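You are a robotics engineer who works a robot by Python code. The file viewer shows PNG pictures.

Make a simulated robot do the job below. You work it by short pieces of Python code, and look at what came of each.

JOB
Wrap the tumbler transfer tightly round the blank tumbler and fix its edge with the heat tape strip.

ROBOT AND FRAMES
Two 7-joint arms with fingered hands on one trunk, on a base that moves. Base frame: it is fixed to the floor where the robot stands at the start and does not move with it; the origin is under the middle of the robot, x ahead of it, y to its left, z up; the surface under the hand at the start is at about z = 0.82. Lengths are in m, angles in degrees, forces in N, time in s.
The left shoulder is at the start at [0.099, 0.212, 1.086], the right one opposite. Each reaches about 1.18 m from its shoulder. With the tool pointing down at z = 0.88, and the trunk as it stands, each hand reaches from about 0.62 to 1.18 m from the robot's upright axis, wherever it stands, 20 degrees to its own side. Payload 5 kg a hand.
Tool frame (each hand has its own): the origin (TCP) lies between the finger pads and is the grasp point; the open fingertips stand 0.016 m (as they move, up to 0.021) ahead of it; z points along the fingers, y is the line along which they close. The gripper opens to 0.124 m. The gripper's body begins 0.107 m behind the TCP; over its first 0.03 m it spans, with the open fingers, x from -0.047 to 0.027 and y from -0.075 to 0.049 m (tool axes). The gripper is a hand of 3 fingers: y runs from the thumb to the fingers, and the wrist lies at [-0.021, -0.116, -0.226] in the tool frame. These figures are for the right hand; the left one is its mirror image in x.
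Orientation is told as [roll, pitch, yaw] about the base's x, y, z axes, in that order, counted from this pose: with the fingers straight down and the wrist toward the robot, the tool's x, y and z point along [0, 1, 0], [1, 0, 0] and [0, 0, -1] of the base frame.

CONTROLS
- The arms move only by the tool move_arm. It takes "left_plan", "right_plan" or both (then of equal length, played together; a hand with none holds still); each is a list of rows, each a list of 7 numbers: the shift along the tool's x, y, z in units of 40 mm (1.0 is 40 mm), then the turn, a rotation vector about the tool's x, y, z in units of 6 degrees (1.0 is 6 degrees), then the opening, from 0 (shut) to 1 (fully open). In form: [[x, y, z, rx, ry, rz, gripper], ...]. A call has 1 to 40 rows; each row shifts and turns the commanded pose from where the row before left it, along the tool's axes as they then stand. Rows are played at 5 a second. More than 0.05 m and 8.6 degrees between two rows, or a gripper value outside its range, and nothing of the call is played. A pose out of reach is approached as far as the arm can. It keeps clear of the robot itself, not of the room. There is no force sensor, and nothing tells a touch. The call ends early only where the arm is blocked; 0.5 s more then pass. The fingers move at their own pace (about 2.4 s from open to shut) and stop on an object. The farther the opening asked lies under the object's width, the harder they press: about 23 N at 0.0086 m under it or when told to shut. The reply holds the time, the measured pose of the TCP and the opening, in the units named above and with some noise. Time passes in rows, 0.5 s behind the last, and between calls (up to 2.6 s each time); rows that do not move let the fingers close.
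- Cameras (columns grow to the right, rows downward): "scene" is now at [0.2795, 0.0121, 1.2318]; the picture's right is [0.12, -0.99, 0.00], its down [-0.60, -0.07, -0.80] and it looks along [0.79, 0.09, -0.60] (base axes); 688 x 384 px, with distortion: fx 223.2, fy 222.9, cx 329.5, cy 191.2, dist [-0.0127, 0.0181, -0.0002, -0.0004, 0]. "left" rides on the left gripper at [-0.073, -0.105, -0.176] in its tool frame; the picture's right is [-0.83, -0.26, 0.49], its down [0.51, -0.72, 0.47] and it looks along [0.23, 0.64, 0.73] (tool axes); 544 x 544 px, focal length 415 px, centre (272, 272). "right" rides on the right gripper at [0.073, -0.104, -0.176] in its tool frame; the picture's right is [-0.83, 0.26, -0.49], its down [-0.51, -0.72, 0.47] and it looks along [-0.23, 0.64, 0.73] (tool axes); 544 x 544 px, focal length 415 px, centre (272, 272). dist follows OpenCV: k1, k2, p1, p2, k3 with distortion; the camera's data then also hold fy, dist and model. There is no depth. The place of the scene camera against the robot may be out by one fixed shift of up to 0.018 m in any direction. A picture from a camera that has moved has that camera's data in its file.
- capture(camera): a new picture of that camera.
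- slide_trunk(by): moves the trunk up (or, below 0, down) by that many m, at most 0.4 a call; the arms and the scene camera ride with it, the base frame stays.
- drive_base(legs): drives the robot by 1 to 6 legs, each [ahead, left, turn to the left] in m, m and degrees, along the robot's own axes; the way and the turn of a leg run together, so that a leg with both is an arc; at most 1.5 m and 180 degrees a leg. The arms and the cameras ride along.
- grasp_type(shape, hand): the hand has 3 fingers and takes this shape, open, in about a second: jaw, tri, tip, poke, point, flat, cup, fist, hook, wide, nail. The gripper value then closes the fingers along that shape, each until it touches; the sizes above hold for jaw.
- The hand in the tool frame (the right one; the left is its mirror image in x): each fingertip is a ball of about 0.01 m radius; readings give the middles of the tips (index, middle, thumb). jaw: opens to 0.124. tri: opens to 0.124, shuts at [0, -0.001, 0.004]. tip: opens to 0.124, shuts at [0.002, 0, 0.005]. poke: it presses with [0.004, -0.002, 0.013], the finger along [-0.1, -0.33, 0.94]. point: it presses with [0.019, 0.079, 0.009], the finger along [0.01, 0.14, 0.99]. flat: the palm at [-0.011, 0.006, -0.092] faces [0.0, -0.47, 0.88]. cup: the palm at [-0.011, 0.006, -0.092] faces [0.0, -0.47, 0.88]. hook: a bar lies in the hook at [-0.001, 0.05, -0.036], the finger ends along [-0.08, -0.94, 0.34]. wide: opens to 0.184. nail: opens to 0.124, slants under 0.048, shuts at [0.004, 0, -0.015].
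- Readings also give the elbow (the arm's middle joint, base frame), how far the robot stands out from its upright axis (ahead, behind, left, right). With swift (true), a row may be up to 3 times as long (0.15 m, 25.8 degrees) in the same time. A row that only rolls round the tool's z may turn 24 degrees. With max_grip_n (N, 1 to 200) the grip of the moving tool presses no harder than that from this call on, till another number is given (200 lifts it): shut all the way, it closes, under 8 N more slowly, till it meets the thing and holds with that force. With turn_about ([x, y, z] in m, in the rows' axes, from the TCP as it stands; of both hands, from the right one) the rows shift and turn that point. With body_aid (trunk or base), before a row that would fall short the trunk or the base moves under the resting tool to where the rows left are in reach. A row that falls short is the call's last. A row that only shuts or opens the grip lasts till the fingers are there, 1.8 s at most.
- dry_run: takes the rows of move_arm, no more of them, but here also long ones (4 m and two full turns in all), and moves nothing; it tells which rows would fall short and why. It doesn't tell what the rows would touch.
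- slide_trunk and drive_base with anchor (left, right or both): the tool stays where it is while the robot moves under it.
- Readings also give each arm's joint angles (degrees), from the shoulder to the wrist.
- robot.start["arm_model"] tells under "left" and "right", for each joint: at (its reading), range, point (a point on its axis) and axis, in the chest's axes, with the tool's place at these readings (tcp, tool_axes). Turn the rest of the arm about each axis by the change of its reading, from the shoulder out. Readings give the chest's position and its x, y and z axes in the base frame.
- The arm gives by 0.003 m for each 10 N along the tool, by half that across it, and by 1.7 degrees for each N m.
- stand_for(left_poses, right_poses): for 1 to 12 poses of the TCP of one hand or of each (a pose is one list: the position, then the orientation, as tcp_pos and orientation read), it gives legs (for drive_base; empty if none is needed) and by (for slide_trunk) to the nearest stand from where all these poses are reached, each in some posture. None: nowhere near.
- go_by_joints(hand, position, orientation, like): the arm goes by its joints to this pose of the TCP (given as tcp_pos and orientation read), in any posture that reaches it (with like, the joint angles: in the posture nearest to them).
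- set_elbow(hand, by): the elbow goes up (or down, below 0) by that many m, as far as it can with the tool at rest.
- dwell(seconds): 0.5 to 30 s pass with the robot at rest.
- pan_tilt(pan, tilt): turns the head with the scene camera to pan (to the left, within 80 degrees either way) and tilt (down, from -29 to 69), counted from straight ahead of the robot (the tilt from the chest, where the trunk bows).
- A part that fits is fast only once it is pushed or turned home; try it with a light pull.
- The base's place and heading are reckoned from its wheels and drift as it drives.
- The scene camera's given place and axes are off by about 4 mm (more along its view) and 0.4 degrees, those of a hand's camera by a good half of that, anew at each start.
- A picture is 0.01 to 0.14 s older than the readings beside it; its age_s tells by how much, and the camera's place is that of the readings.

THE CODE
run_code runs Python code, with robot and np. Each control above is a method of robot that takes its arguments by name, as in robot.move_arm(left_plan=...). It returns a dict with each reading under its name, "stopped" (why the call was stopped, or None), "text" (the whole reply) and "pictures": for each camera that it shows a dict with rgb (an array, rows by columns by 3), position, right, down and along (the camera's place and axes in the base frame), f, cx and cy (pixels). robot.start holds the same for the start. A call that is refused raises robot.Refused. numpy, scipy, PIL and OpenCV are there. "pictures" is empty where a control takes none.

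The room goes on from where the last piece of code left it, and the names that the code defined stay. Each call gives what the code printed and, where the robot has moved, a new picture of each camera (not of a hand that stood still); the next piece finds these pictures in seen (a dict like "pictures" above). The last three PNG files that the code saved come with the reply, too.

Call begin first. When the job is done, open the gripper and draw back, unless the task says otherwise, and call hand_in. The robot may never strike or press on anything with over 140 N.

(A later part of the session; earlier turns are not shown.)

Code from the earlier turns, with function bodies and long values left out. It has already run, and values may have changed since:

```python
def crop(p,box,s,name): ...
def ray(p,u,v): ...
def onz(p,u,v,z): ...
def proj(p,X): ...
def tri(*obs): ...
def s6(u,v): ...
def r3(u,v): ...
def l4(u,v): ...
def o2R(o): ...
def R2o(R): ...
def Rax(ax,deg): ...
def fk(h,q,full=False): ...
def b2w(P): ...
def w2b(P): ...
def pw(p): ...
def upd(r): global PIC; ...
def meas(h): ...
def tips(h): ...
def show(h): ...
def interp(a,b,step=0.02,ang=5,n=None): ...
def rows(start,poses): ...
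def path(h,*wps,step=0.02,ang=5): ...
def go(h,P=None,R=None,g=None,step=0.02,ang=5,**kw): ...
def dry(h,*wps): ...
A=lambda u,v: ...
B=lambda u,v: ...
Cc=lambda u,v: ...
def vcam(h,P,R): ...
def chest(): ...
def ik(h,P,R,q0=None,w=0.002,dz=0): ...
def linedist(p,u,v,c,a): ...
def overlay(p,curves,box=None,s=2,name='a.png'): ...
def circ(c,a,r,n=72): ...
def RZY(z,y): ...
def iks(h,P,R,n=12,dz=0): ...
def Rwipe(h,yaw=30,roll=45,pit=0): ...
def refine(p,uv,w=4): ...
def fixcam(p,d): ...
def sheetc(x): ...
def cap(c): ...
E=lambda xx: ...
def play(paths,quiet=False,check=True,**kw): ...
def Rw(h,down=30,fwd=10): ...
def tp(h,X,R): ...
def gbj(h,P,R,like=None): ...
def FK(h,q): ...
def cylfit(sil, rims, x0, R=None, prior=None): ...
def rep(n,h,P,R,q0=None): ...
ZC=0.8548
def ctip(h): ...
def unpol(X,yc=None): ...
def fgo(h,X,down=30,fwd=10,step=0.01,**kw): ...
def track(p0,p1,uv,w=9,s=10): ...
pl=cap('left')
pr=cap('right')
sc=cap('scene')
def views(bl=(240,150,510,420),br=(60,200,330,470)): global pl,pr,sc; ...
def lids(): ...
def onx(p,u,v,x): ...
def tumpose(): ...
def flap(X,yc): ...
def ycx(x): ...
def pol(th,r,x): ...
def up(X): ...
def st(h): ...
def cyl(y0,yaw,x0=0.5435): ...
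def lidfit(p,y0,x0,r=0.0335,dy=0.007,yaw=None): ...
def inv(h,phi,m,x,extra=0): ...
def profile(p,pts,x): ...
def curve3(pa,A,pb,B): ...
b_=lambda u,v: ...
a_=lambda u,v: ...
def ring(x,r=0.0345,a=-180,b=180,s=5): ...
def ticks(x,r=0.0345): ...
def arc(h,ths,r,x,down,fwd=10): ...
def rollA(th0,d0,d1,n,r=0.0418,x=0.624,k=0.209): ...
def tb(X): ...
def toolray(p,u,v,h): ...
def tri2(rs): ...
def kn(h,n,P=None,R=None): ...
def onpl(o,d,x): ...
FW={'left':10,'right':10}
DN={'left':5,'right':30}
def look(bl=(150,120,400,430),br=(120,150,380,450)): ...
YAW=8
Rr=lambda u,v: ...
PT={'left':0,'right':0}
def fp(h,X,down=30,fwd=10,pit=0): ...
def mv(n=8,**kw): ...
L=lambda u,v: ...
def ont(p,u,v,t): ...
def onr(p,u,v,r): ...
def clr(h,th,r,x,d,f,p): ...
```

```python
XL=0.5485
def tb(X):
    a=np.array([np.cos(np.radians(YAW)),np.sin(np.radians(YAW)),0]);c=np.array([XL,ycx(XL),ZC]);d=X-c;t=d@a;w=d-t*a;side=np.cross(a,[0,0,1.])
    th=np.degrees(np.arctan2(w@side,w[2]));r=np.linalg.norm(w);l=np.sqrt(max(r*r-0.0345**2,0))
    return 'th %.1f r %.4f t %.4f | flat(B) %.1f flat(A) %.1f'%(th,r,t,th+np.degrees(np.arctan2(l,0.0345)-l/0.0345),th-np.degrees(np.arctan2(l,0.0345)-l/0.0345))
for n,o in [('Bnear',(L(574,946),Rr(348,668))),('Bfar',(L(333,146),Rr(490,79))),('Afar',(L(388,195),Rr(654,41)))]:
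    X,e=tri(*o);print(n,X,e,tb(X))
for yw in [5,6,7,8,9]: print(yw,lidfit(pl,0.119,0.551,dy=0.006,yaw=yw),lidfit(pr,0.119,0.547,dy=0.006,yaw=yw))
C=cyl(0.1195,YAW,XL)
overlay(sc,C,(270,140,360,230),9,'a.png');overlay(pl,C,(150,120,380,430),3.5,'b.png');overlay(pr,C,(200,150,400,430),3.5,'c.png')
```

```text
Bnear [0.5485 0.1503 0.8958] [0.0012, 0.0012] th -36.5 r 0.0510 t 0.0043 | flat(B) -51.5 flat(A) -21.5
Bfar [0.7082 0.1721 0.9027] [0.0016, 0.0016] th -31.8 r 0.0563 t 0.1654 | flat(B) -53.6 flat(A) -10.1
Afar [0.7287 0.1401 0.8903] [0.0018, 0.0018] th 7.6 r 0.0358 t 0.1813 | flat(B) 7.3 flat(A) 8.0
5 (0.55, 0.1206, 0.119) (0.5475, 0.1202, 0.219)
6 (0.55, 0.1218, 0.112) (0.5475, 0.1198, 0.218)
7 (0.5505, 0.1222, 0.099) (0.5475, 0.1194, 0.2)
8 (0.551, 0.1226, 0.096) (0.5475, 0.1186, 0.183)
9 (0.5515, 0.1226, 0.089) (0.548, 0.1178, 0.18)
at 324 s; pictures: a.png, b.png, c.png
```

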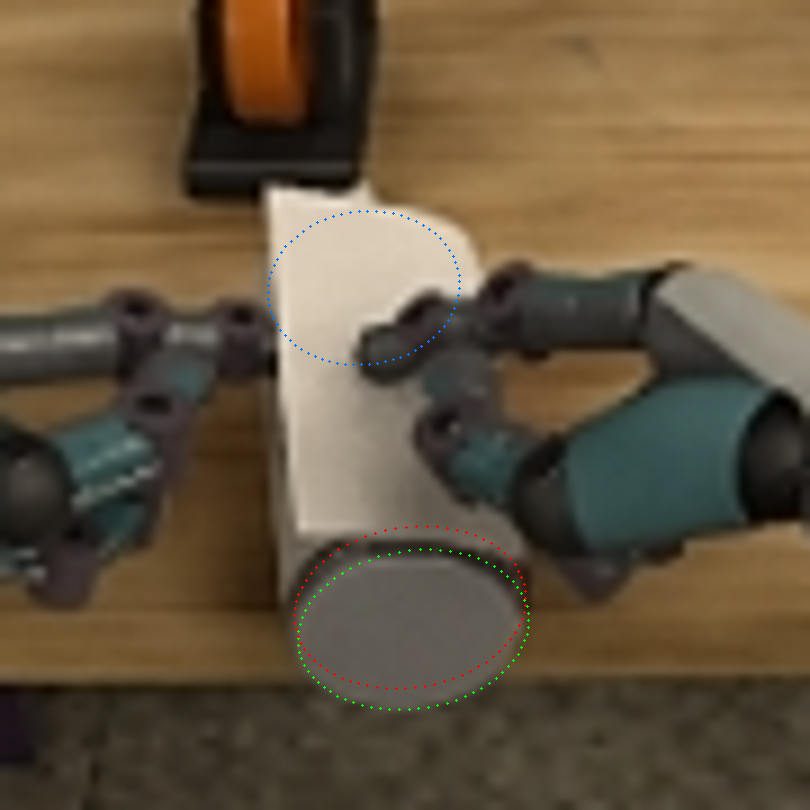

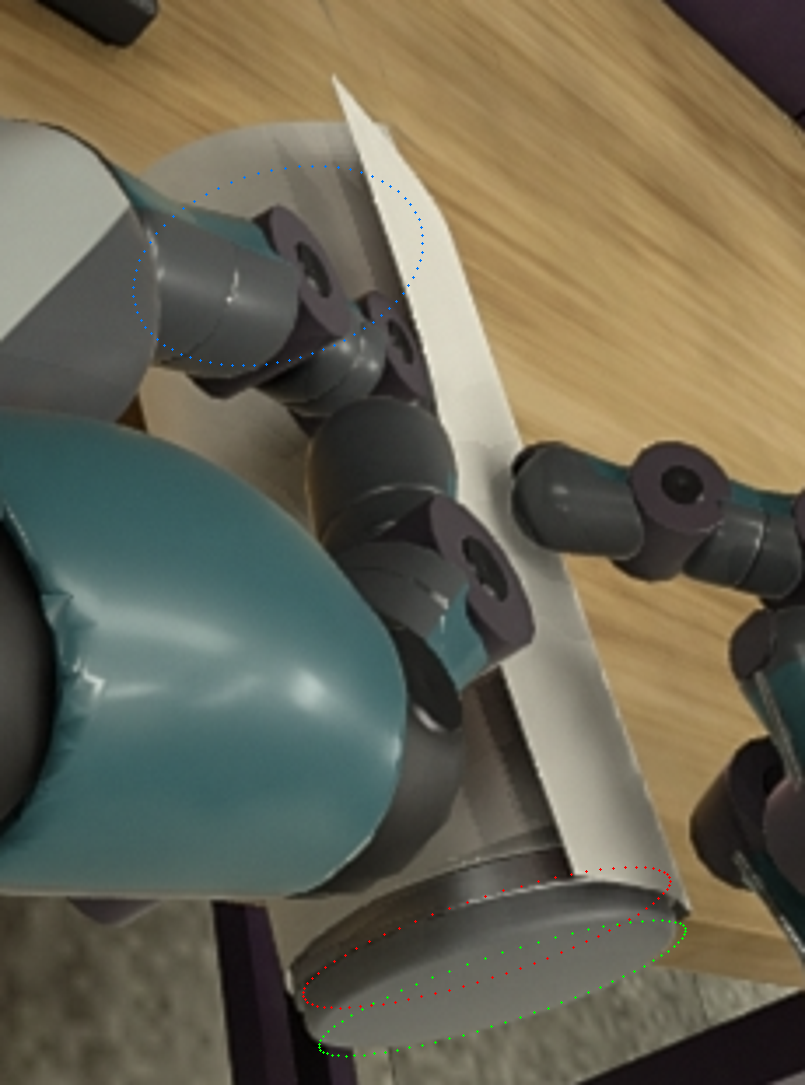

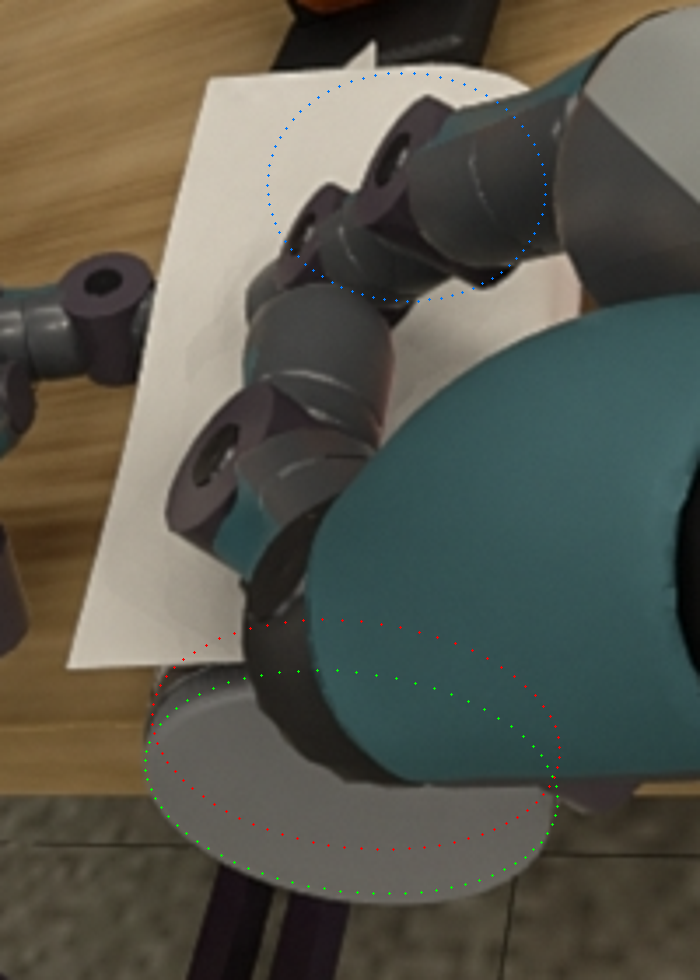

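```python
YAW=5.5;XL=0.5485;Y0=0.1205+(0.627-XL)*np.tan(np.radians(YAW))
def look(bl=(150,120,400,430),br=(120,150,380,450),yaws=None):
    views(bl,br); st('left'); st('right');y=ycx(XL)
    for h,p,x0 in (('L',pl,XL+0.002),('R',pr,XL-0.001)):
        b=max([(lambda f:(f[2],f[0],f[1],yw))(lidfit(p,y,x0,dy=0.007,yaw=yw)) for yw in (YAW-2,YAW,YAW+2)]);print(h,'lid was',round(y,4),'now score,x,y,yaw',b)
st('left');st('right')
mv(3,right=(0,0.040,0.623))
mv(3,left=(-42,0.046,0.636))
w=clr('left',-72,0.045,0.636,22,-2,8)
mv(8,left=(-74,0.047,0.636,22,-2,8))
look((150,100,400,430))
```

```text
left cmd (-38.1, 0.0446, 0.635) meas (-39.7, 0.0438, 0.6367) tip [-0.0194, 0.0779, -0.0005] q4,6 121.1 -3.5
right cmd (-1.6, 0.0442, 0.623) meas (-1.3, 0.0448, 0.6214) tip [0.018, 0.0768, -0.0001] q4,6 127.8 -53.2
left (-72, 0.636, 22, -2, 8) ['PIP th -89.1 r 0.0977 t 0.0530 z0.856', 'thumb th -65.2 r 0.0837 t 0.0590 z0.890']
left cmd (-74.0, 0.047, 0.636) meas (-74.6, 0.0486, 0.6379) tip [-0.0191, 0.0772, 0.0001] q4,6 120.3 -4.0
right cmd (0.0, 0.04, 0.623) meas (1.9, 0.0427, 0.6212) tip [0.0183, 0.0772, -0.0004] q4,6 127.7 -52.3
L lid was 0.1205 now score,x,y,yaw (0.097, 0.548, 0.1251, 5.5)
R lid was 0.1205 now score,x,y,yaw (0.22, 0.548, 0.1203, 5.5)
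at 329 s; pictures: scene, left, a.png, b.png, c.png
```

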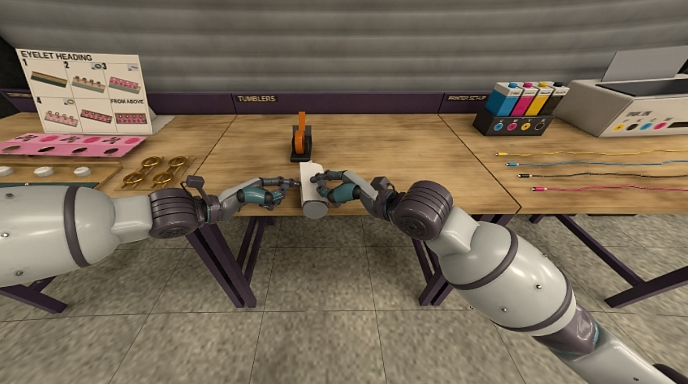

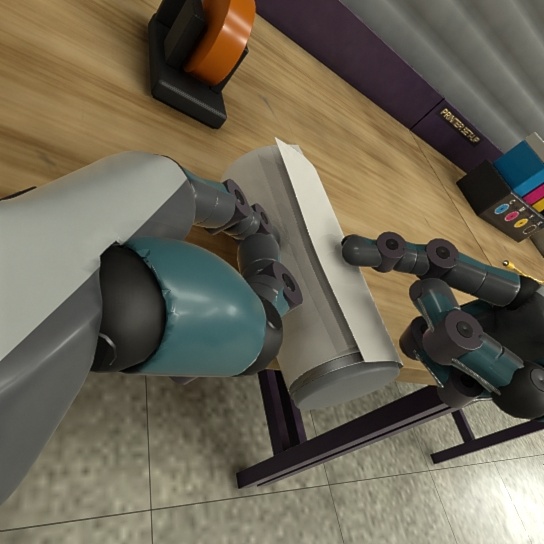

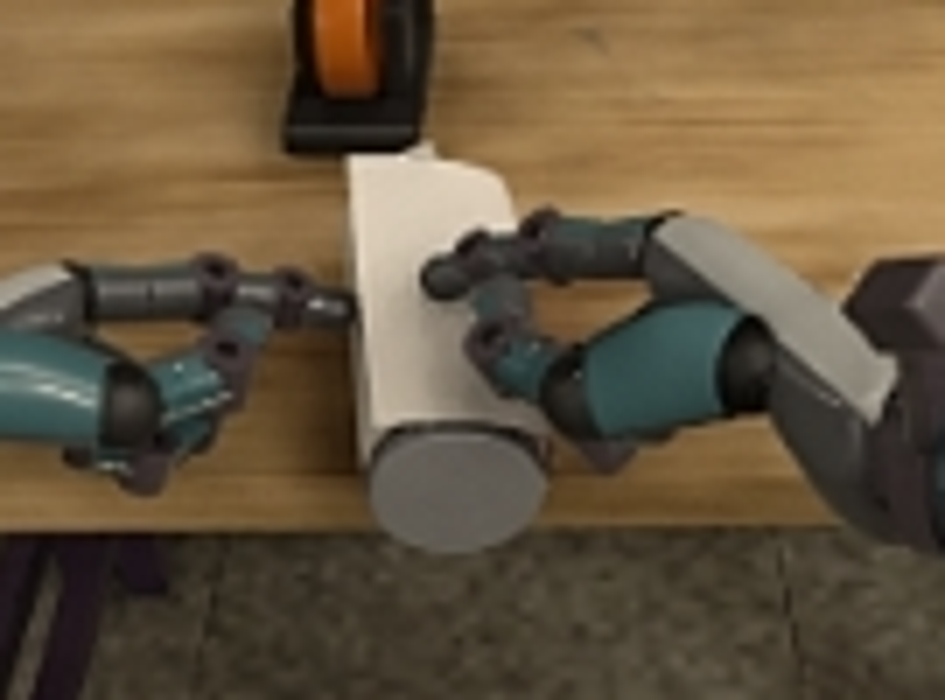

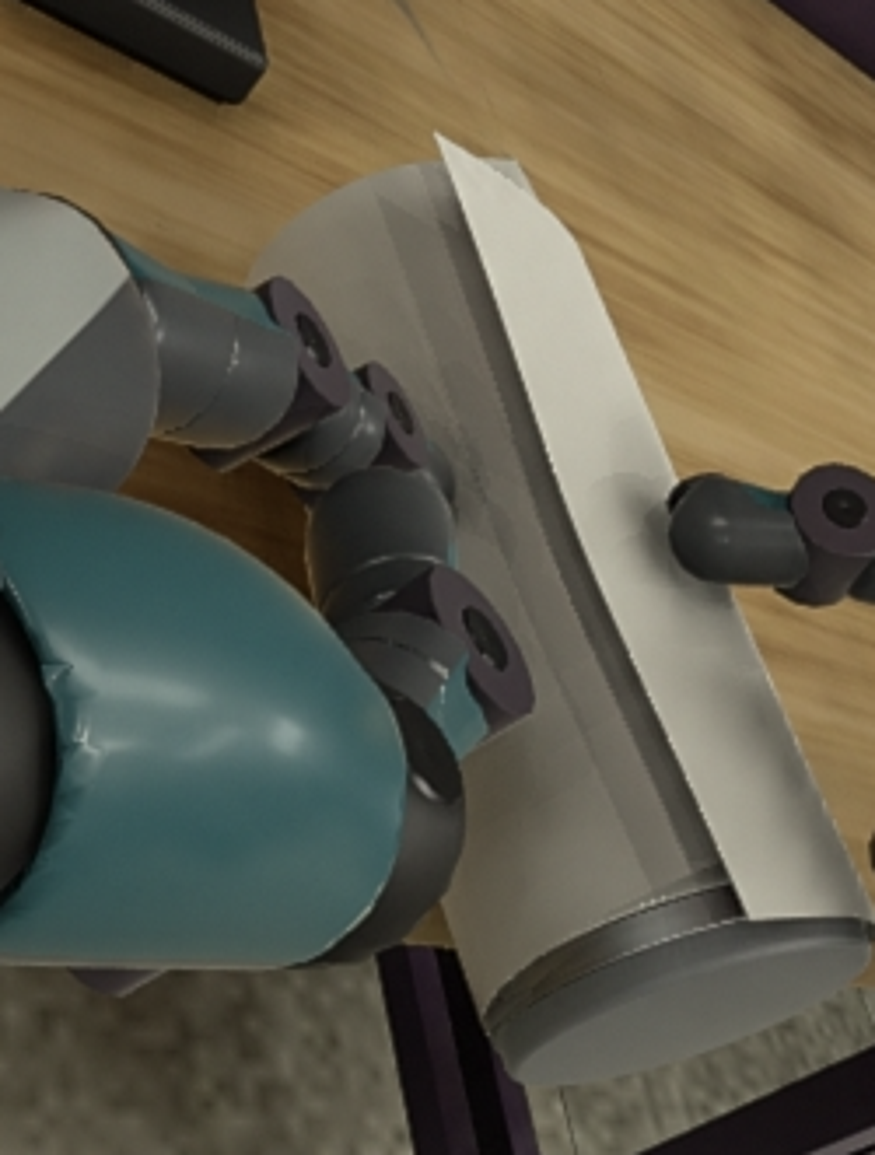

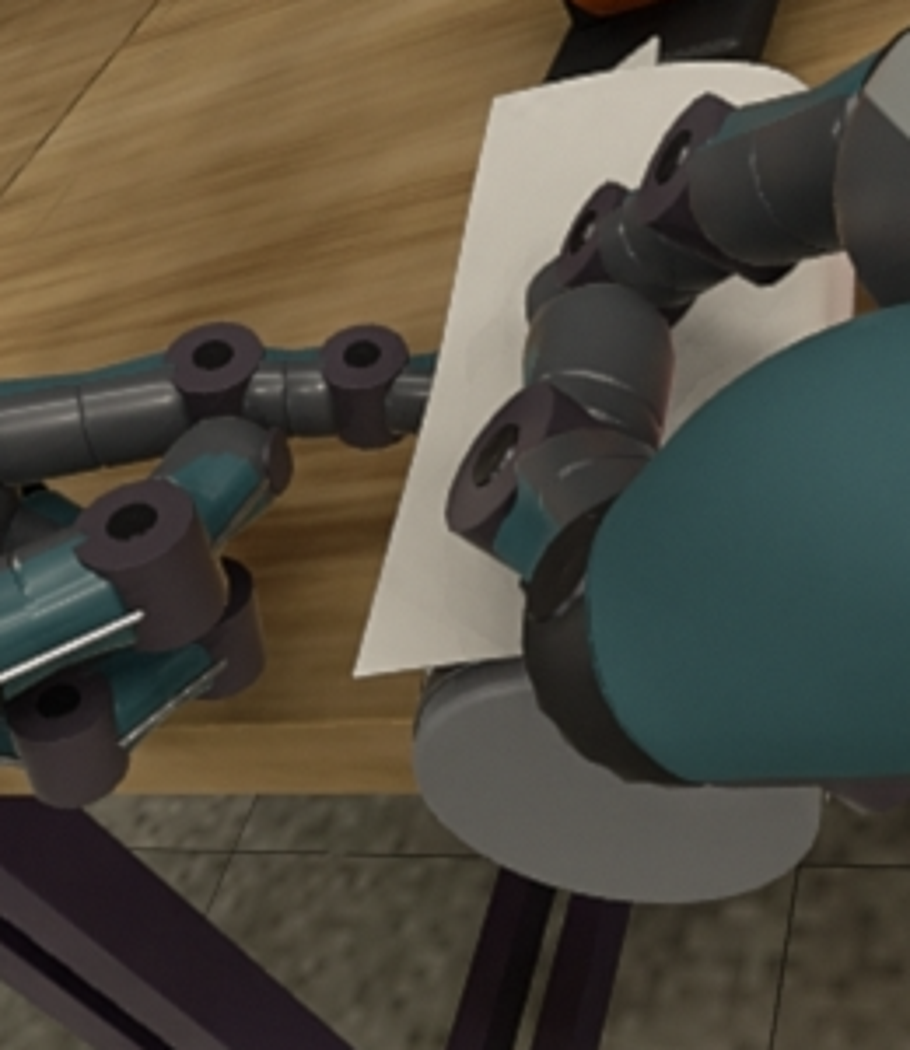

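```python
mv(4,left=(-72,0.0432,0.636))
mv(3,right=(0,0.0452,0.623))
mv(8,right=(-10,0.0452,0.628,36))
look((150,100,420,430))
```

```text
left cmd (-72.0, 0.0432, 0.636) meas (-73.4, 0.0448, 0.6352) tip [-0.0191, 0.0772, 0.0001] q4,6 120.6 -4.8
right cmd (-10.0, 0.0452, 0.628) meas (-8.6, 0.0453, 0.6267) tip [0.0191, 0.0776, -0.0006] q4,6 127.4 -56.2
L lid was 0.1205 now score,x,y,yaw (0.096, 0.5465, 0.1219, 5.5)
R lid was 0.1205 now score,x,y,yaw (0.234, 0.549, 0.1167, 7.5)
at 333 s; pictures: scene, right, left, a.png, b.png, c.png
```

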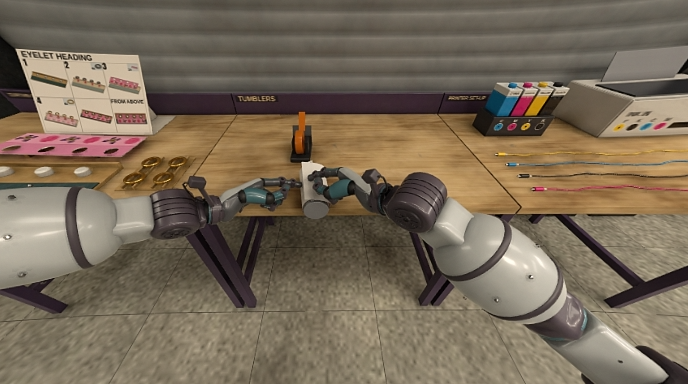

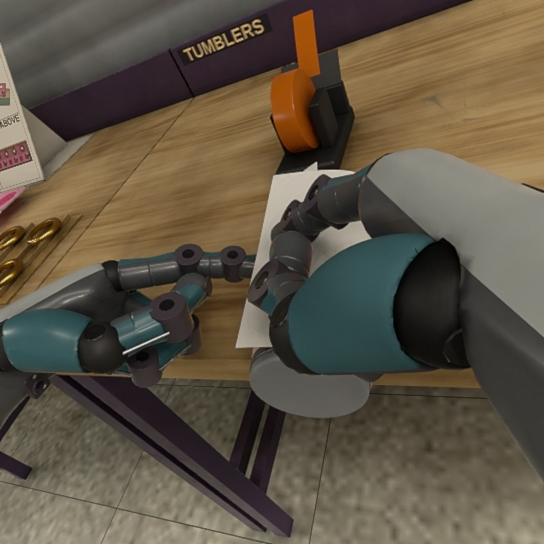

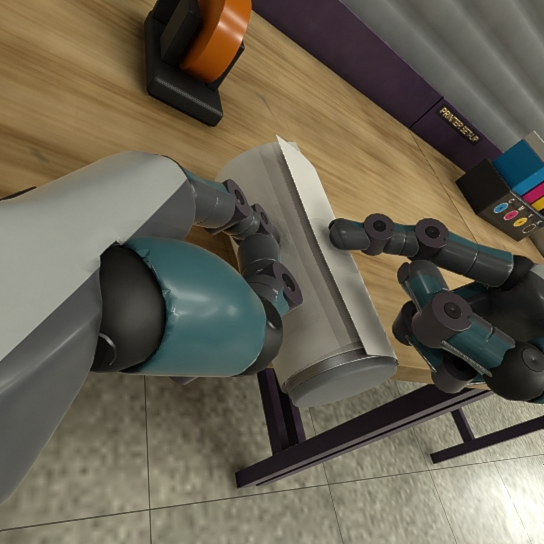

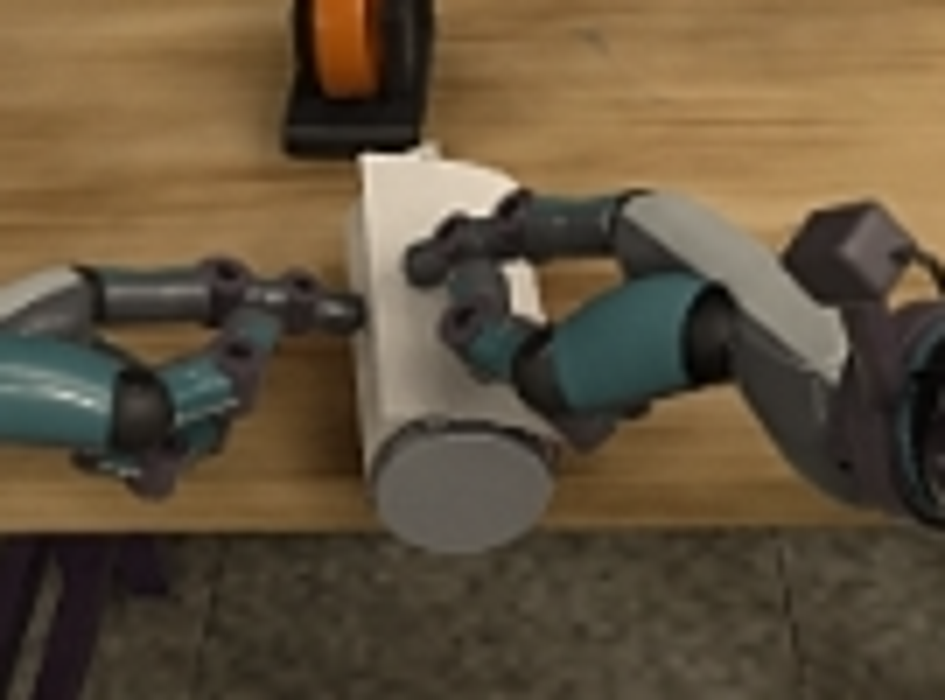

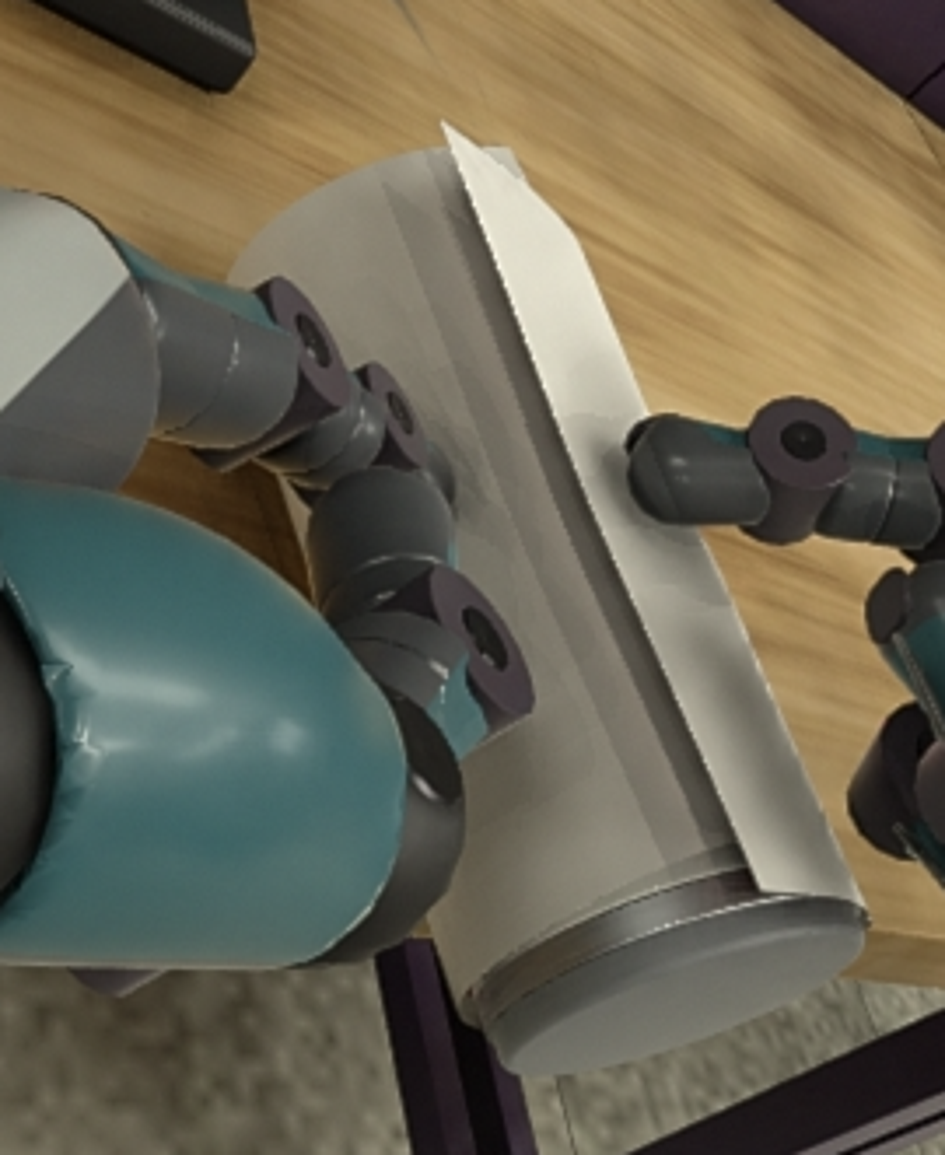

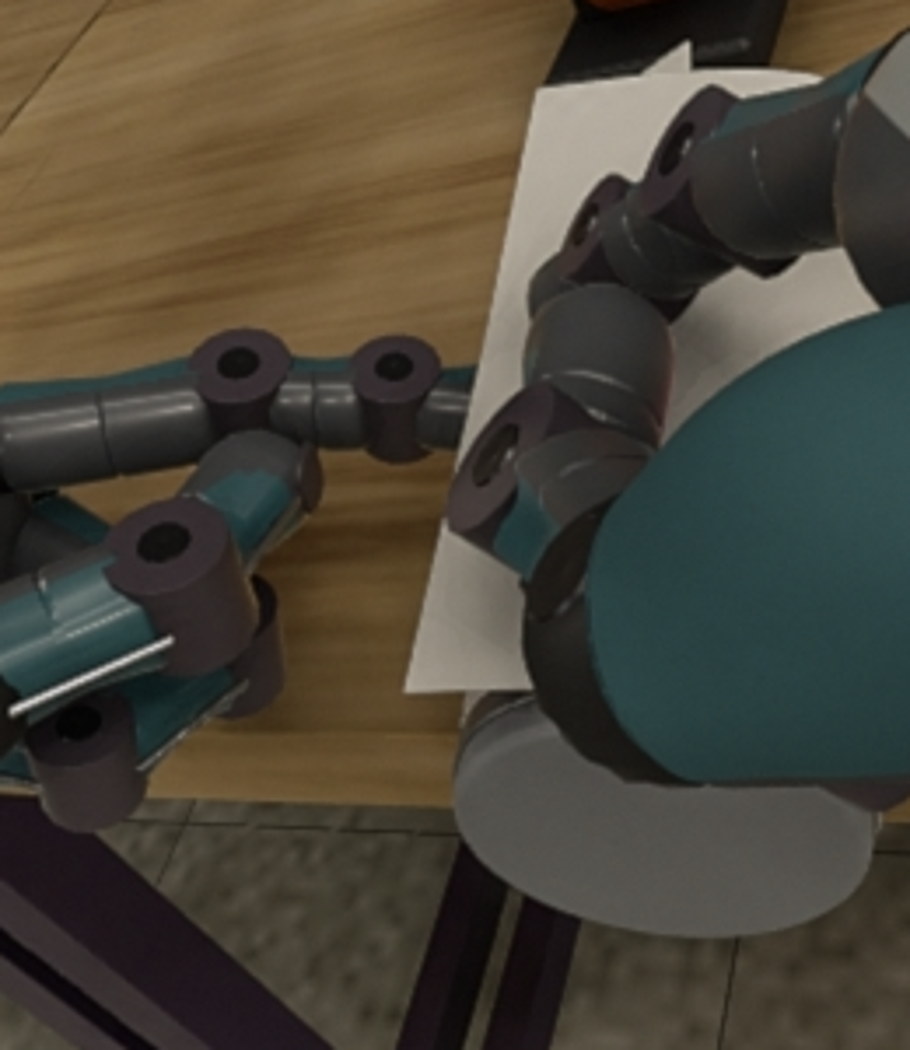

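```python
def setpose(xl,yl,yaw):
    global XL,YAW,Y0
    XL=xl;YAW=yaw;Y0=yl+(0.627-XL)*np.tan(np.radians(YAW))
setpose(0.549,0.1175,7)
def mv(n=8,dy=0,**kw):
    global Y0
    ps={};new={};y0=Y0
    A={h:np.array(list(up(ctip(h)))+[DN[h],FW[h],PT[h]],float) for h in kw}
    for h,v in kw.items():
        a=A[h];v=list(v)+[None]*(6-len(v))
        b=np.array([a[i] if v[i] is None else v[i] for i in range(6)],float);ps[h]=[]
        for s in np.linspace(0,1,n+1)[1:]:
            Y0=y0+dy*s;c=a+(b-a)*s;ps[h].append(fp(h,pol(*c[:3]),*c[3:]))
        new[h]=b[3:]
    Y0=y0
    play(ps,quiet=True);Y0=y0+dy
    for h,b in new.items(): DN[h],FW[h],PT[h]=b
mv(2,right=(None,0.0408),left=(None,0.0428))
st('left');st('right')
tA=up(ctip('left'))[0];tB=up(ctip('right'))[0]
mv(12,dy=-0.0345*np.radians(22*1.265),left=(tA+22,),right=(tB+22,))
look((150,100,420,430))
```

```text
left cmd (-72.3, 0.0428, 0.636) meas (-73.3, 0.0428, 0.6376) tip [-0.0191, 0.0772, 0.0001] q4,6 120.6 -5.0
right cmd (-11.2, 0.0408, 0.628) meas (-9.9, 0.043, 0.6273) tip [0.0191, 0.0776, -0.0006] q4,6 127.2 -55.6
left cmd (-50.3, 0.0428, 0.636) meas (-52.1, 0.0434, 0.6361) tip [-0.0182, 0.0764, -0.0011] q4,6 121.9 -9.4
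right cmd (10.8, 0.0408, 0.628) meas (11.4, 0.0444, 0.6265) tip [0.0189, 0.076, -0.0003] q4,6 127.6 -53.1
L lid was 0.1007 now score,x,y,yaw (0.132, 0.5525, 0.1021, 5)
R lid was 0.1007 now score,x,y,yaw (0.2, 0.549, 0.1029, 5)
at 337 s; pictures: scene, right, left, a.png, b.png, c.png
```

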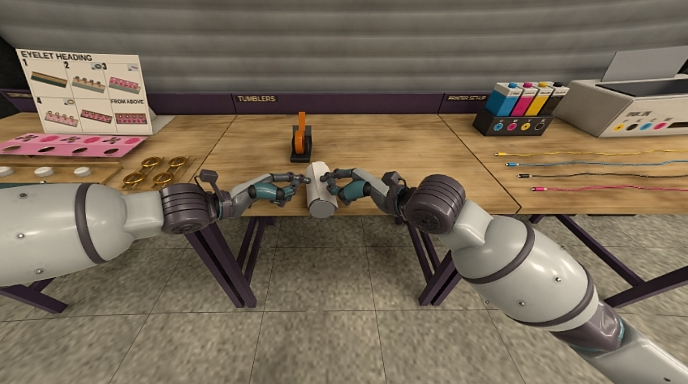

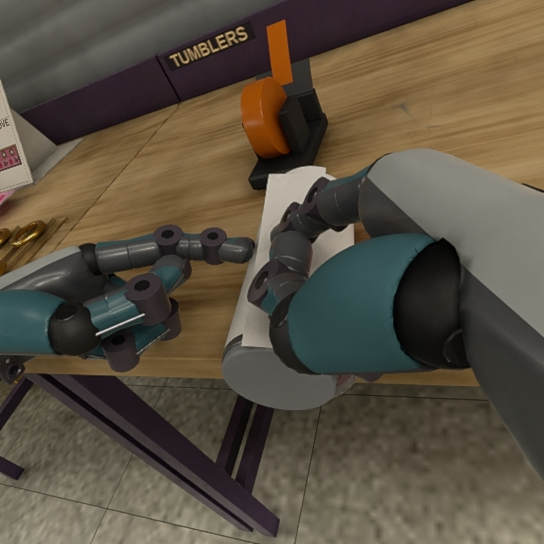

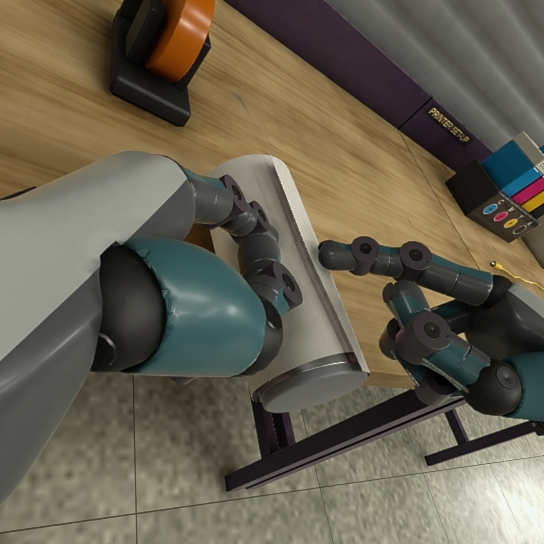

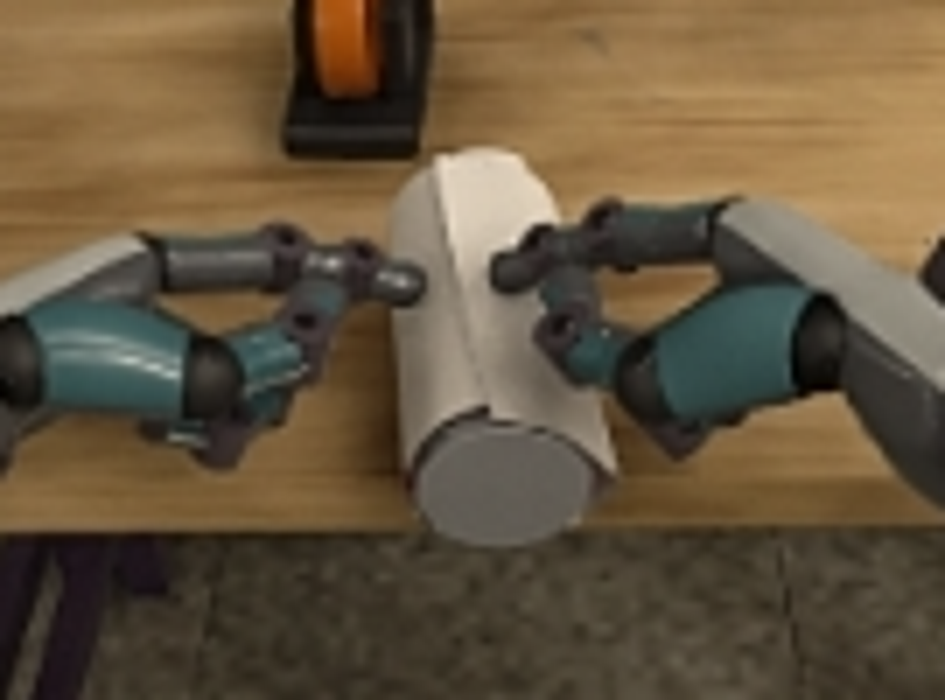

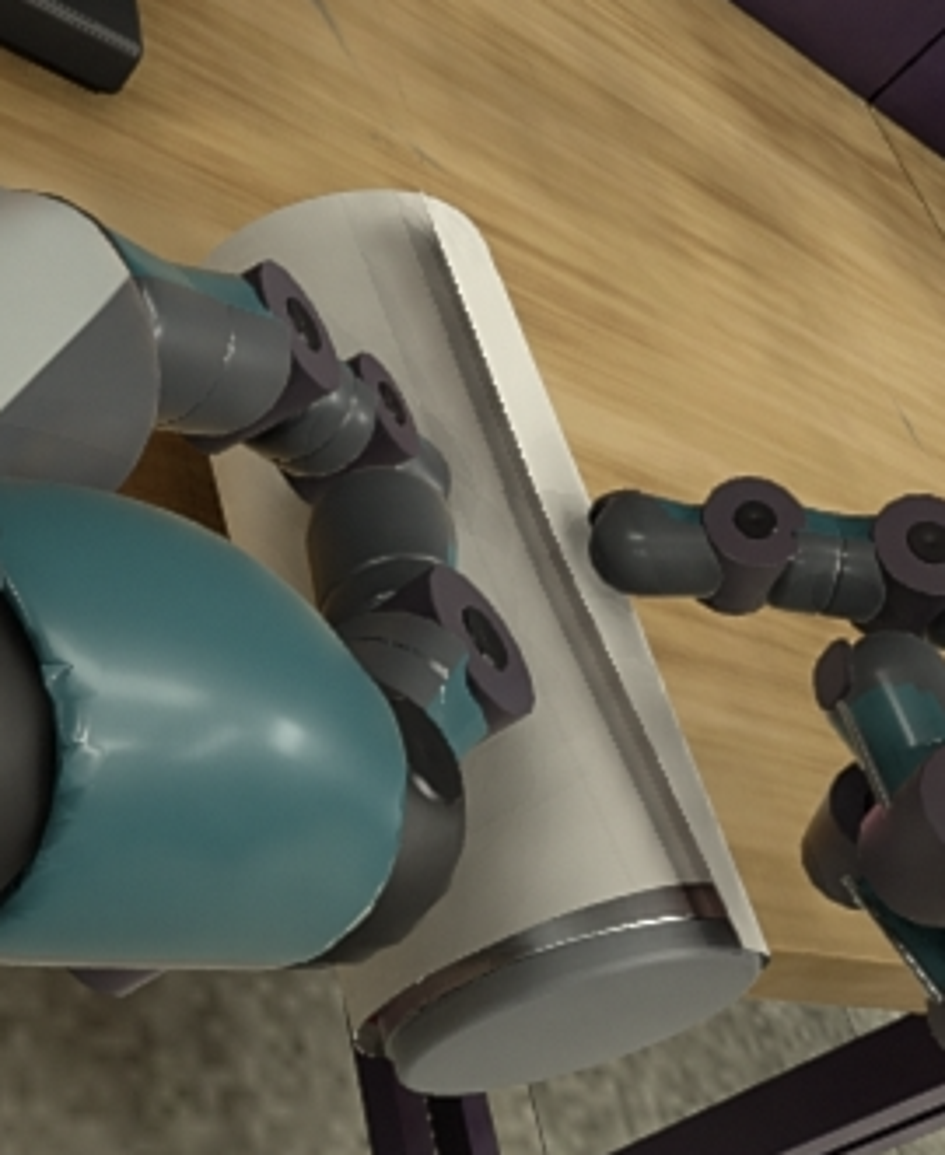

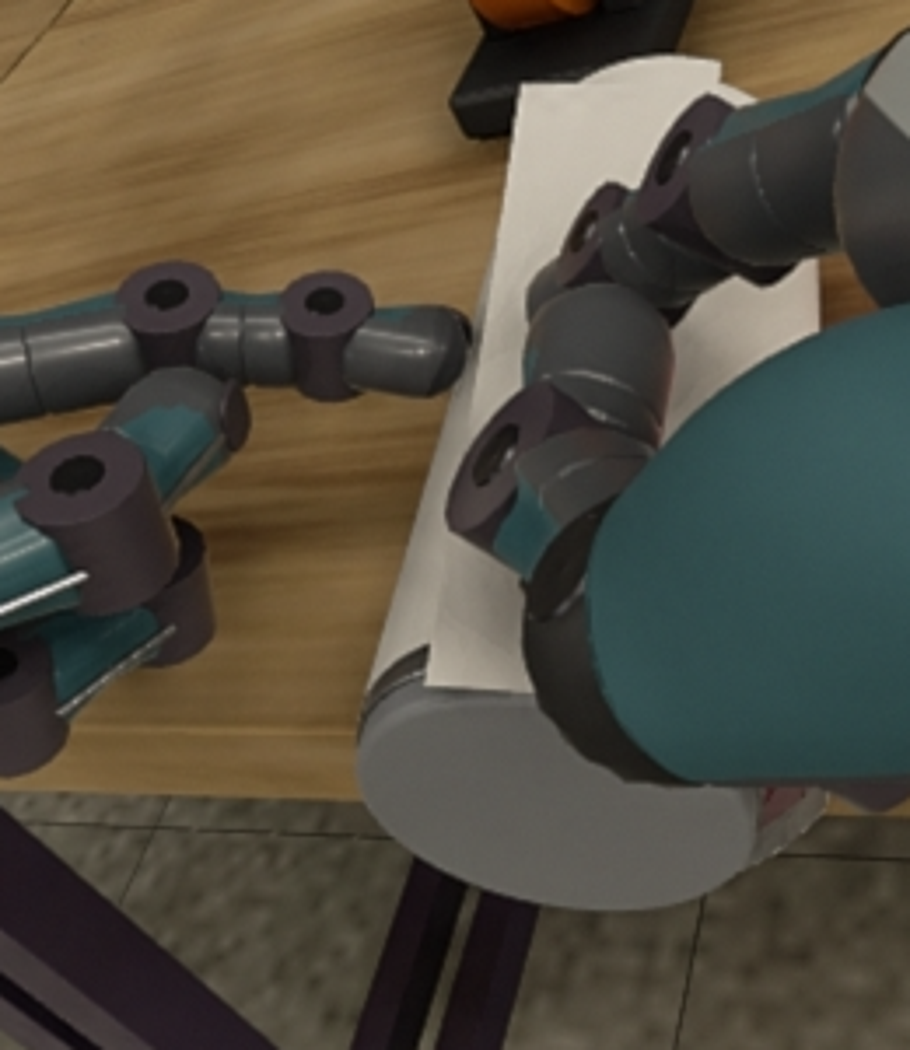

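```python
setpose(0.5495,0.1025,5)
L=lambda u,v:(pl,150+u/3.5,100+v/3.5);Rr=lambda u,v:(pr,120+u/3.5,150+v/3.5)
for n,o in [('Bnear',(L(743,948),Rr(424,685))),('Bfar',(L(420,192),Rr(520,84)))]:
    X,e=tri(*o);print(n,X,e,tb(X))
print('Afar',tb(onr(*Rr(720,62),0.036)))
print(tb(tips('left')[0]),tb(tips('right')[0]));st('left');st('right')
mv(3,left=(None,0.0418),right=(None,0.0425))
st('left');st('right')
tB=up(ctip('right'))[0]
mv(6,right=(tB-6,0.0425,0.630),left=(None,0.0415))
look((150,100,420,430))
```

```text
Bnear [0.5487 0.1063 0.8945] [0.0016, 0.0016] th -5.6 r 0.0399 t -0.0005 | flat(B) -8.7 flat(A) -2.5
Bfar [0.7073 0.1359 0.8987] [0.0021, 0.0021] th -23.9 r 0.0480 t 0.1601 | flat(B) -35.3 flat(A) -12.6
Afar th 37.8 r 0.0360 t 0.1697 | flat(B) 37.3 flat(A) 38.3
th -53.1 r 0.0444 t 0.0901 | flat(B) -60.5 flat(A) -45.7 th 10.0 r 0.0442 t 0.0767 | flat(B) 2.8 flat(A) 17.3
left cmd (-51.4, 0.0439, 0.636) meas (-53.2, 0.0445, 0.6361) tip [-0.0182, 0.0764, -0.0011] q4,6 121.9 -9.4
right cmd (9.3, 0.0406, 0.628) meas (10.1, 0.0442, 0.6265) tip [0.0189, 0.076, -0.0003] q4,6 127.6 -53.1
left cmd (-51.4, 0.0418, 0.636) meas (-52.0, 0.0418, 0.6379) tip [-0.0192, 0.0771, -0.0007] q4,6 121.9 -9.5
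right cmd (9.3, 0.0425, 0.628) meas (10.8, 0.0431, 0.6261) tip [0.0186, 0.0763, -0.0005] q4,6 127.6 -53.3
left cmd (-51.4, 0.0415, 0.636) meas (-51.6, 0.0398, 0.6382) tip [-0.0184, 0.0778, 0.0009] q4,6 121.9 -9.6
right cmd (3.3, 0.0425, 0.63) meas (5.3, 0.0422, 0.6301) tip [0.0186, 0.0785, 0.0002] q4,6 127.3 -53.7
L lid was 0.1025 now score,x,y,yaw (0.134, 0.551, 0.1031, 3)
R lid was 0.1025 now score,x,y,yaw (0.213, 0.548, 0.1035, 3)
at 340 s; pictures: scene, right, a.png, b.png, c.png
```

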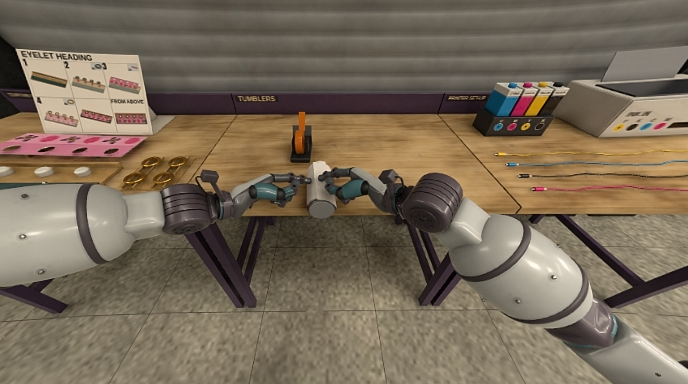

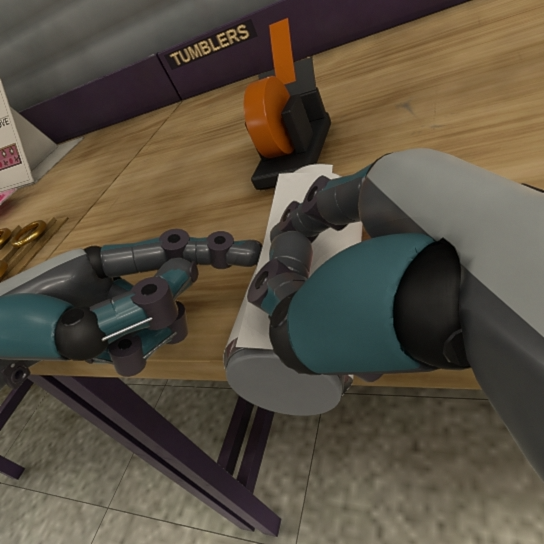

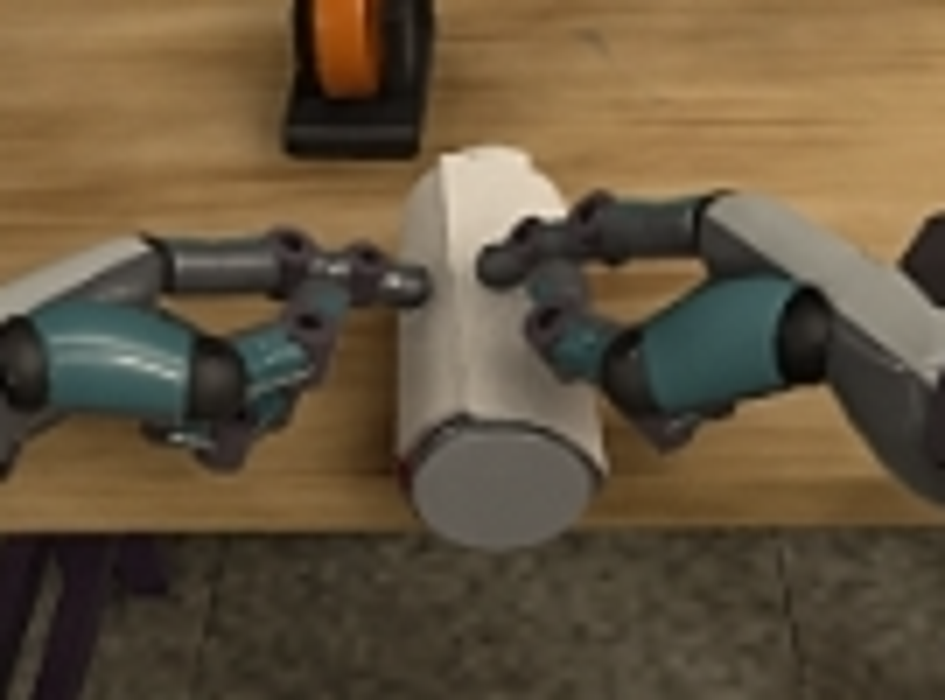

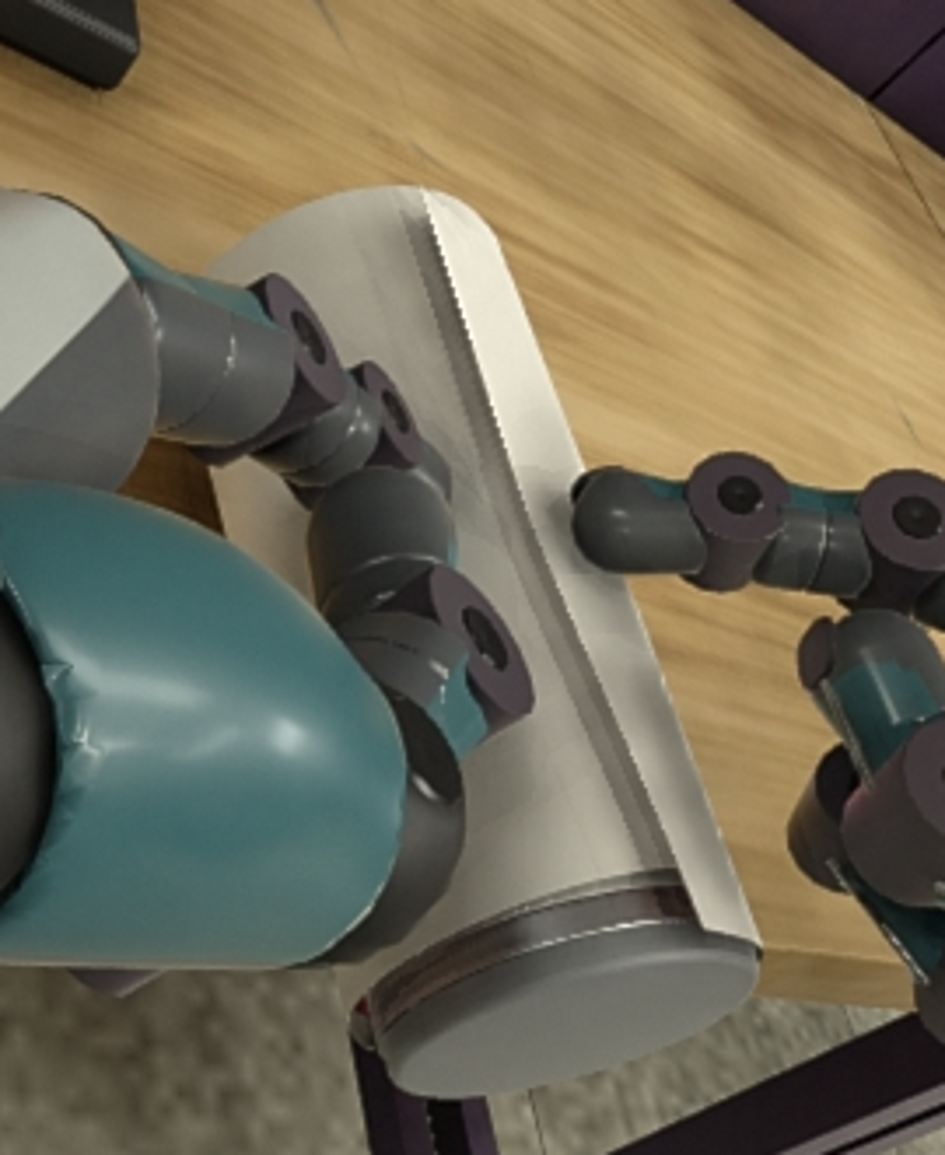

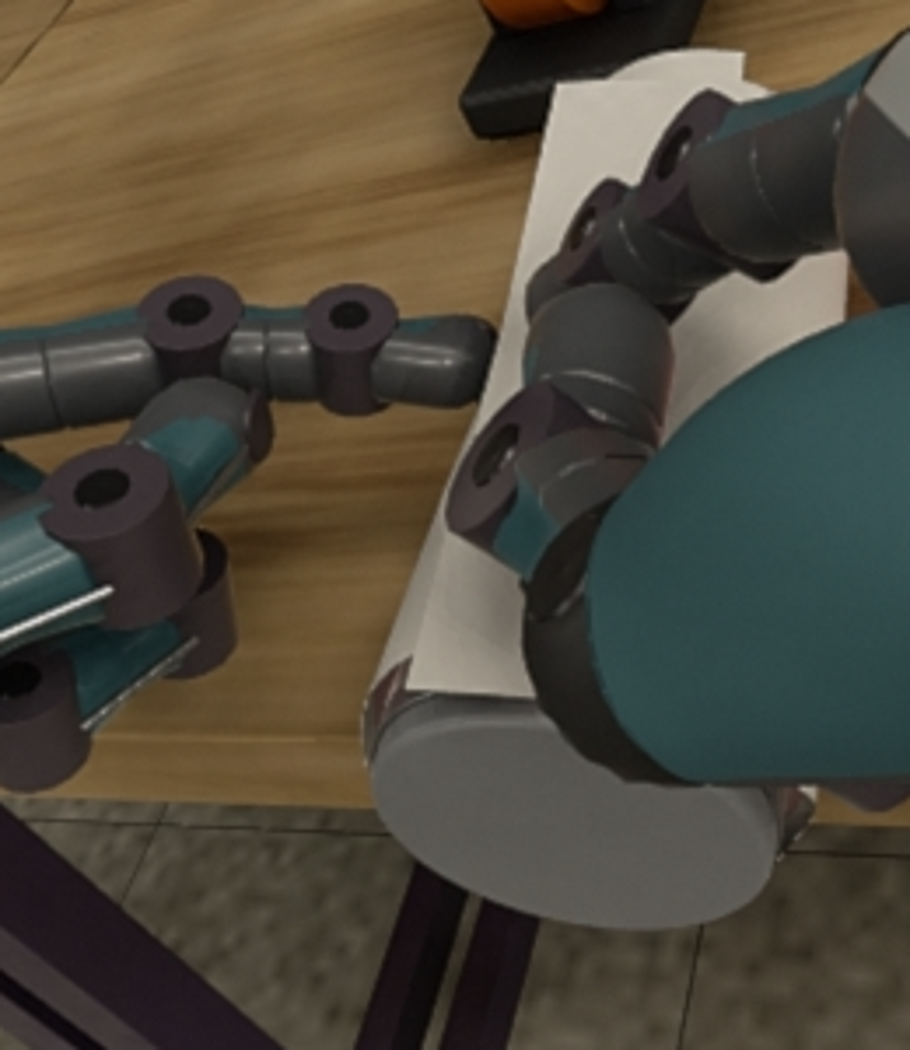

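```python
for yw in [1,2,3,4]: print(yw,lidfit(pl,0.103,0.551,dy=0.005,yaw=yw),lidfit(pr,0.103,0.548,dy=0.005,yaw=yw))
setpose(0.5495,0.1035,3)
for n,o in [('Bnear',(L(702,928),Rr(405,688))),('Bfar',(L(424,189),Rr(555,84)))]:
    X,e=tri(*o);print(n,X,e,tb(X))
print('Afar',tb(onr(*Rr(744,53),0.036)))
print(tb(tips('left')[0]),tb(tips('right')[0]));st('left');st('right')
C=cyl(ycx(XL),YAW,XL)
overlay(sc,C,(275,145,365,230),9,'a.png');overlay(pl,C,(180,130,400,430),3.5,'b.png');overlay(pr,C,(200,150,400,430),3.5,'c.png')
```

```text
1 (0.551, 0.1016, 0.125) (0.548, 0.1044, 0.197)
2 (0.551, 0.102, 0.13) (0.548, 0.1036, 0.214)
3 (0.551, 0.1032, 0.134) (0.548, 0.1032, 0.218)
4 (0.551, 0.104, 0.122) (0.5485, 0.1028, 0.209)
Bnear [0.5509 0.1146 0.8944] [0.0013, 0.0013] th -15.6 r 0.0411 t 0.0020 | flat(B) -19.7 flat(A) -11.4
Bfar [0.7103 0.1322 0.8973] [0.0021, 0.0021] th -25.5 r 0.0471 t 0.1621 | flat(B) -35.8 flat(A) -15.2
Afar th 32.5 r 0.0360 t 0.1724 | flat(B) 32.0 flat(A) 33.0
th -53.4 r 0.0414 t 0.0906 | flat(B) -57.9 flat(A) -48.9 th 2.8 r 0.0420 t 0.0806 | flat(B) -2.2 flat(A) 7.8
left cmd (-53.1, 0.0431, 0.636) meas (-53.4, 0.0415, 0.6382) tip [-0.0184, 0.0778, 0.0009] q4,6 121.9 -9.6
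right cmd (0.8, 0.0424, 0.63) meas (2.8, 0.042, 0.6301) tip [0.0186, 0.0785, 0.0002] q4,6 127.3 -53.7
at 340 s; pictures: a.png, b.png, c.png
```

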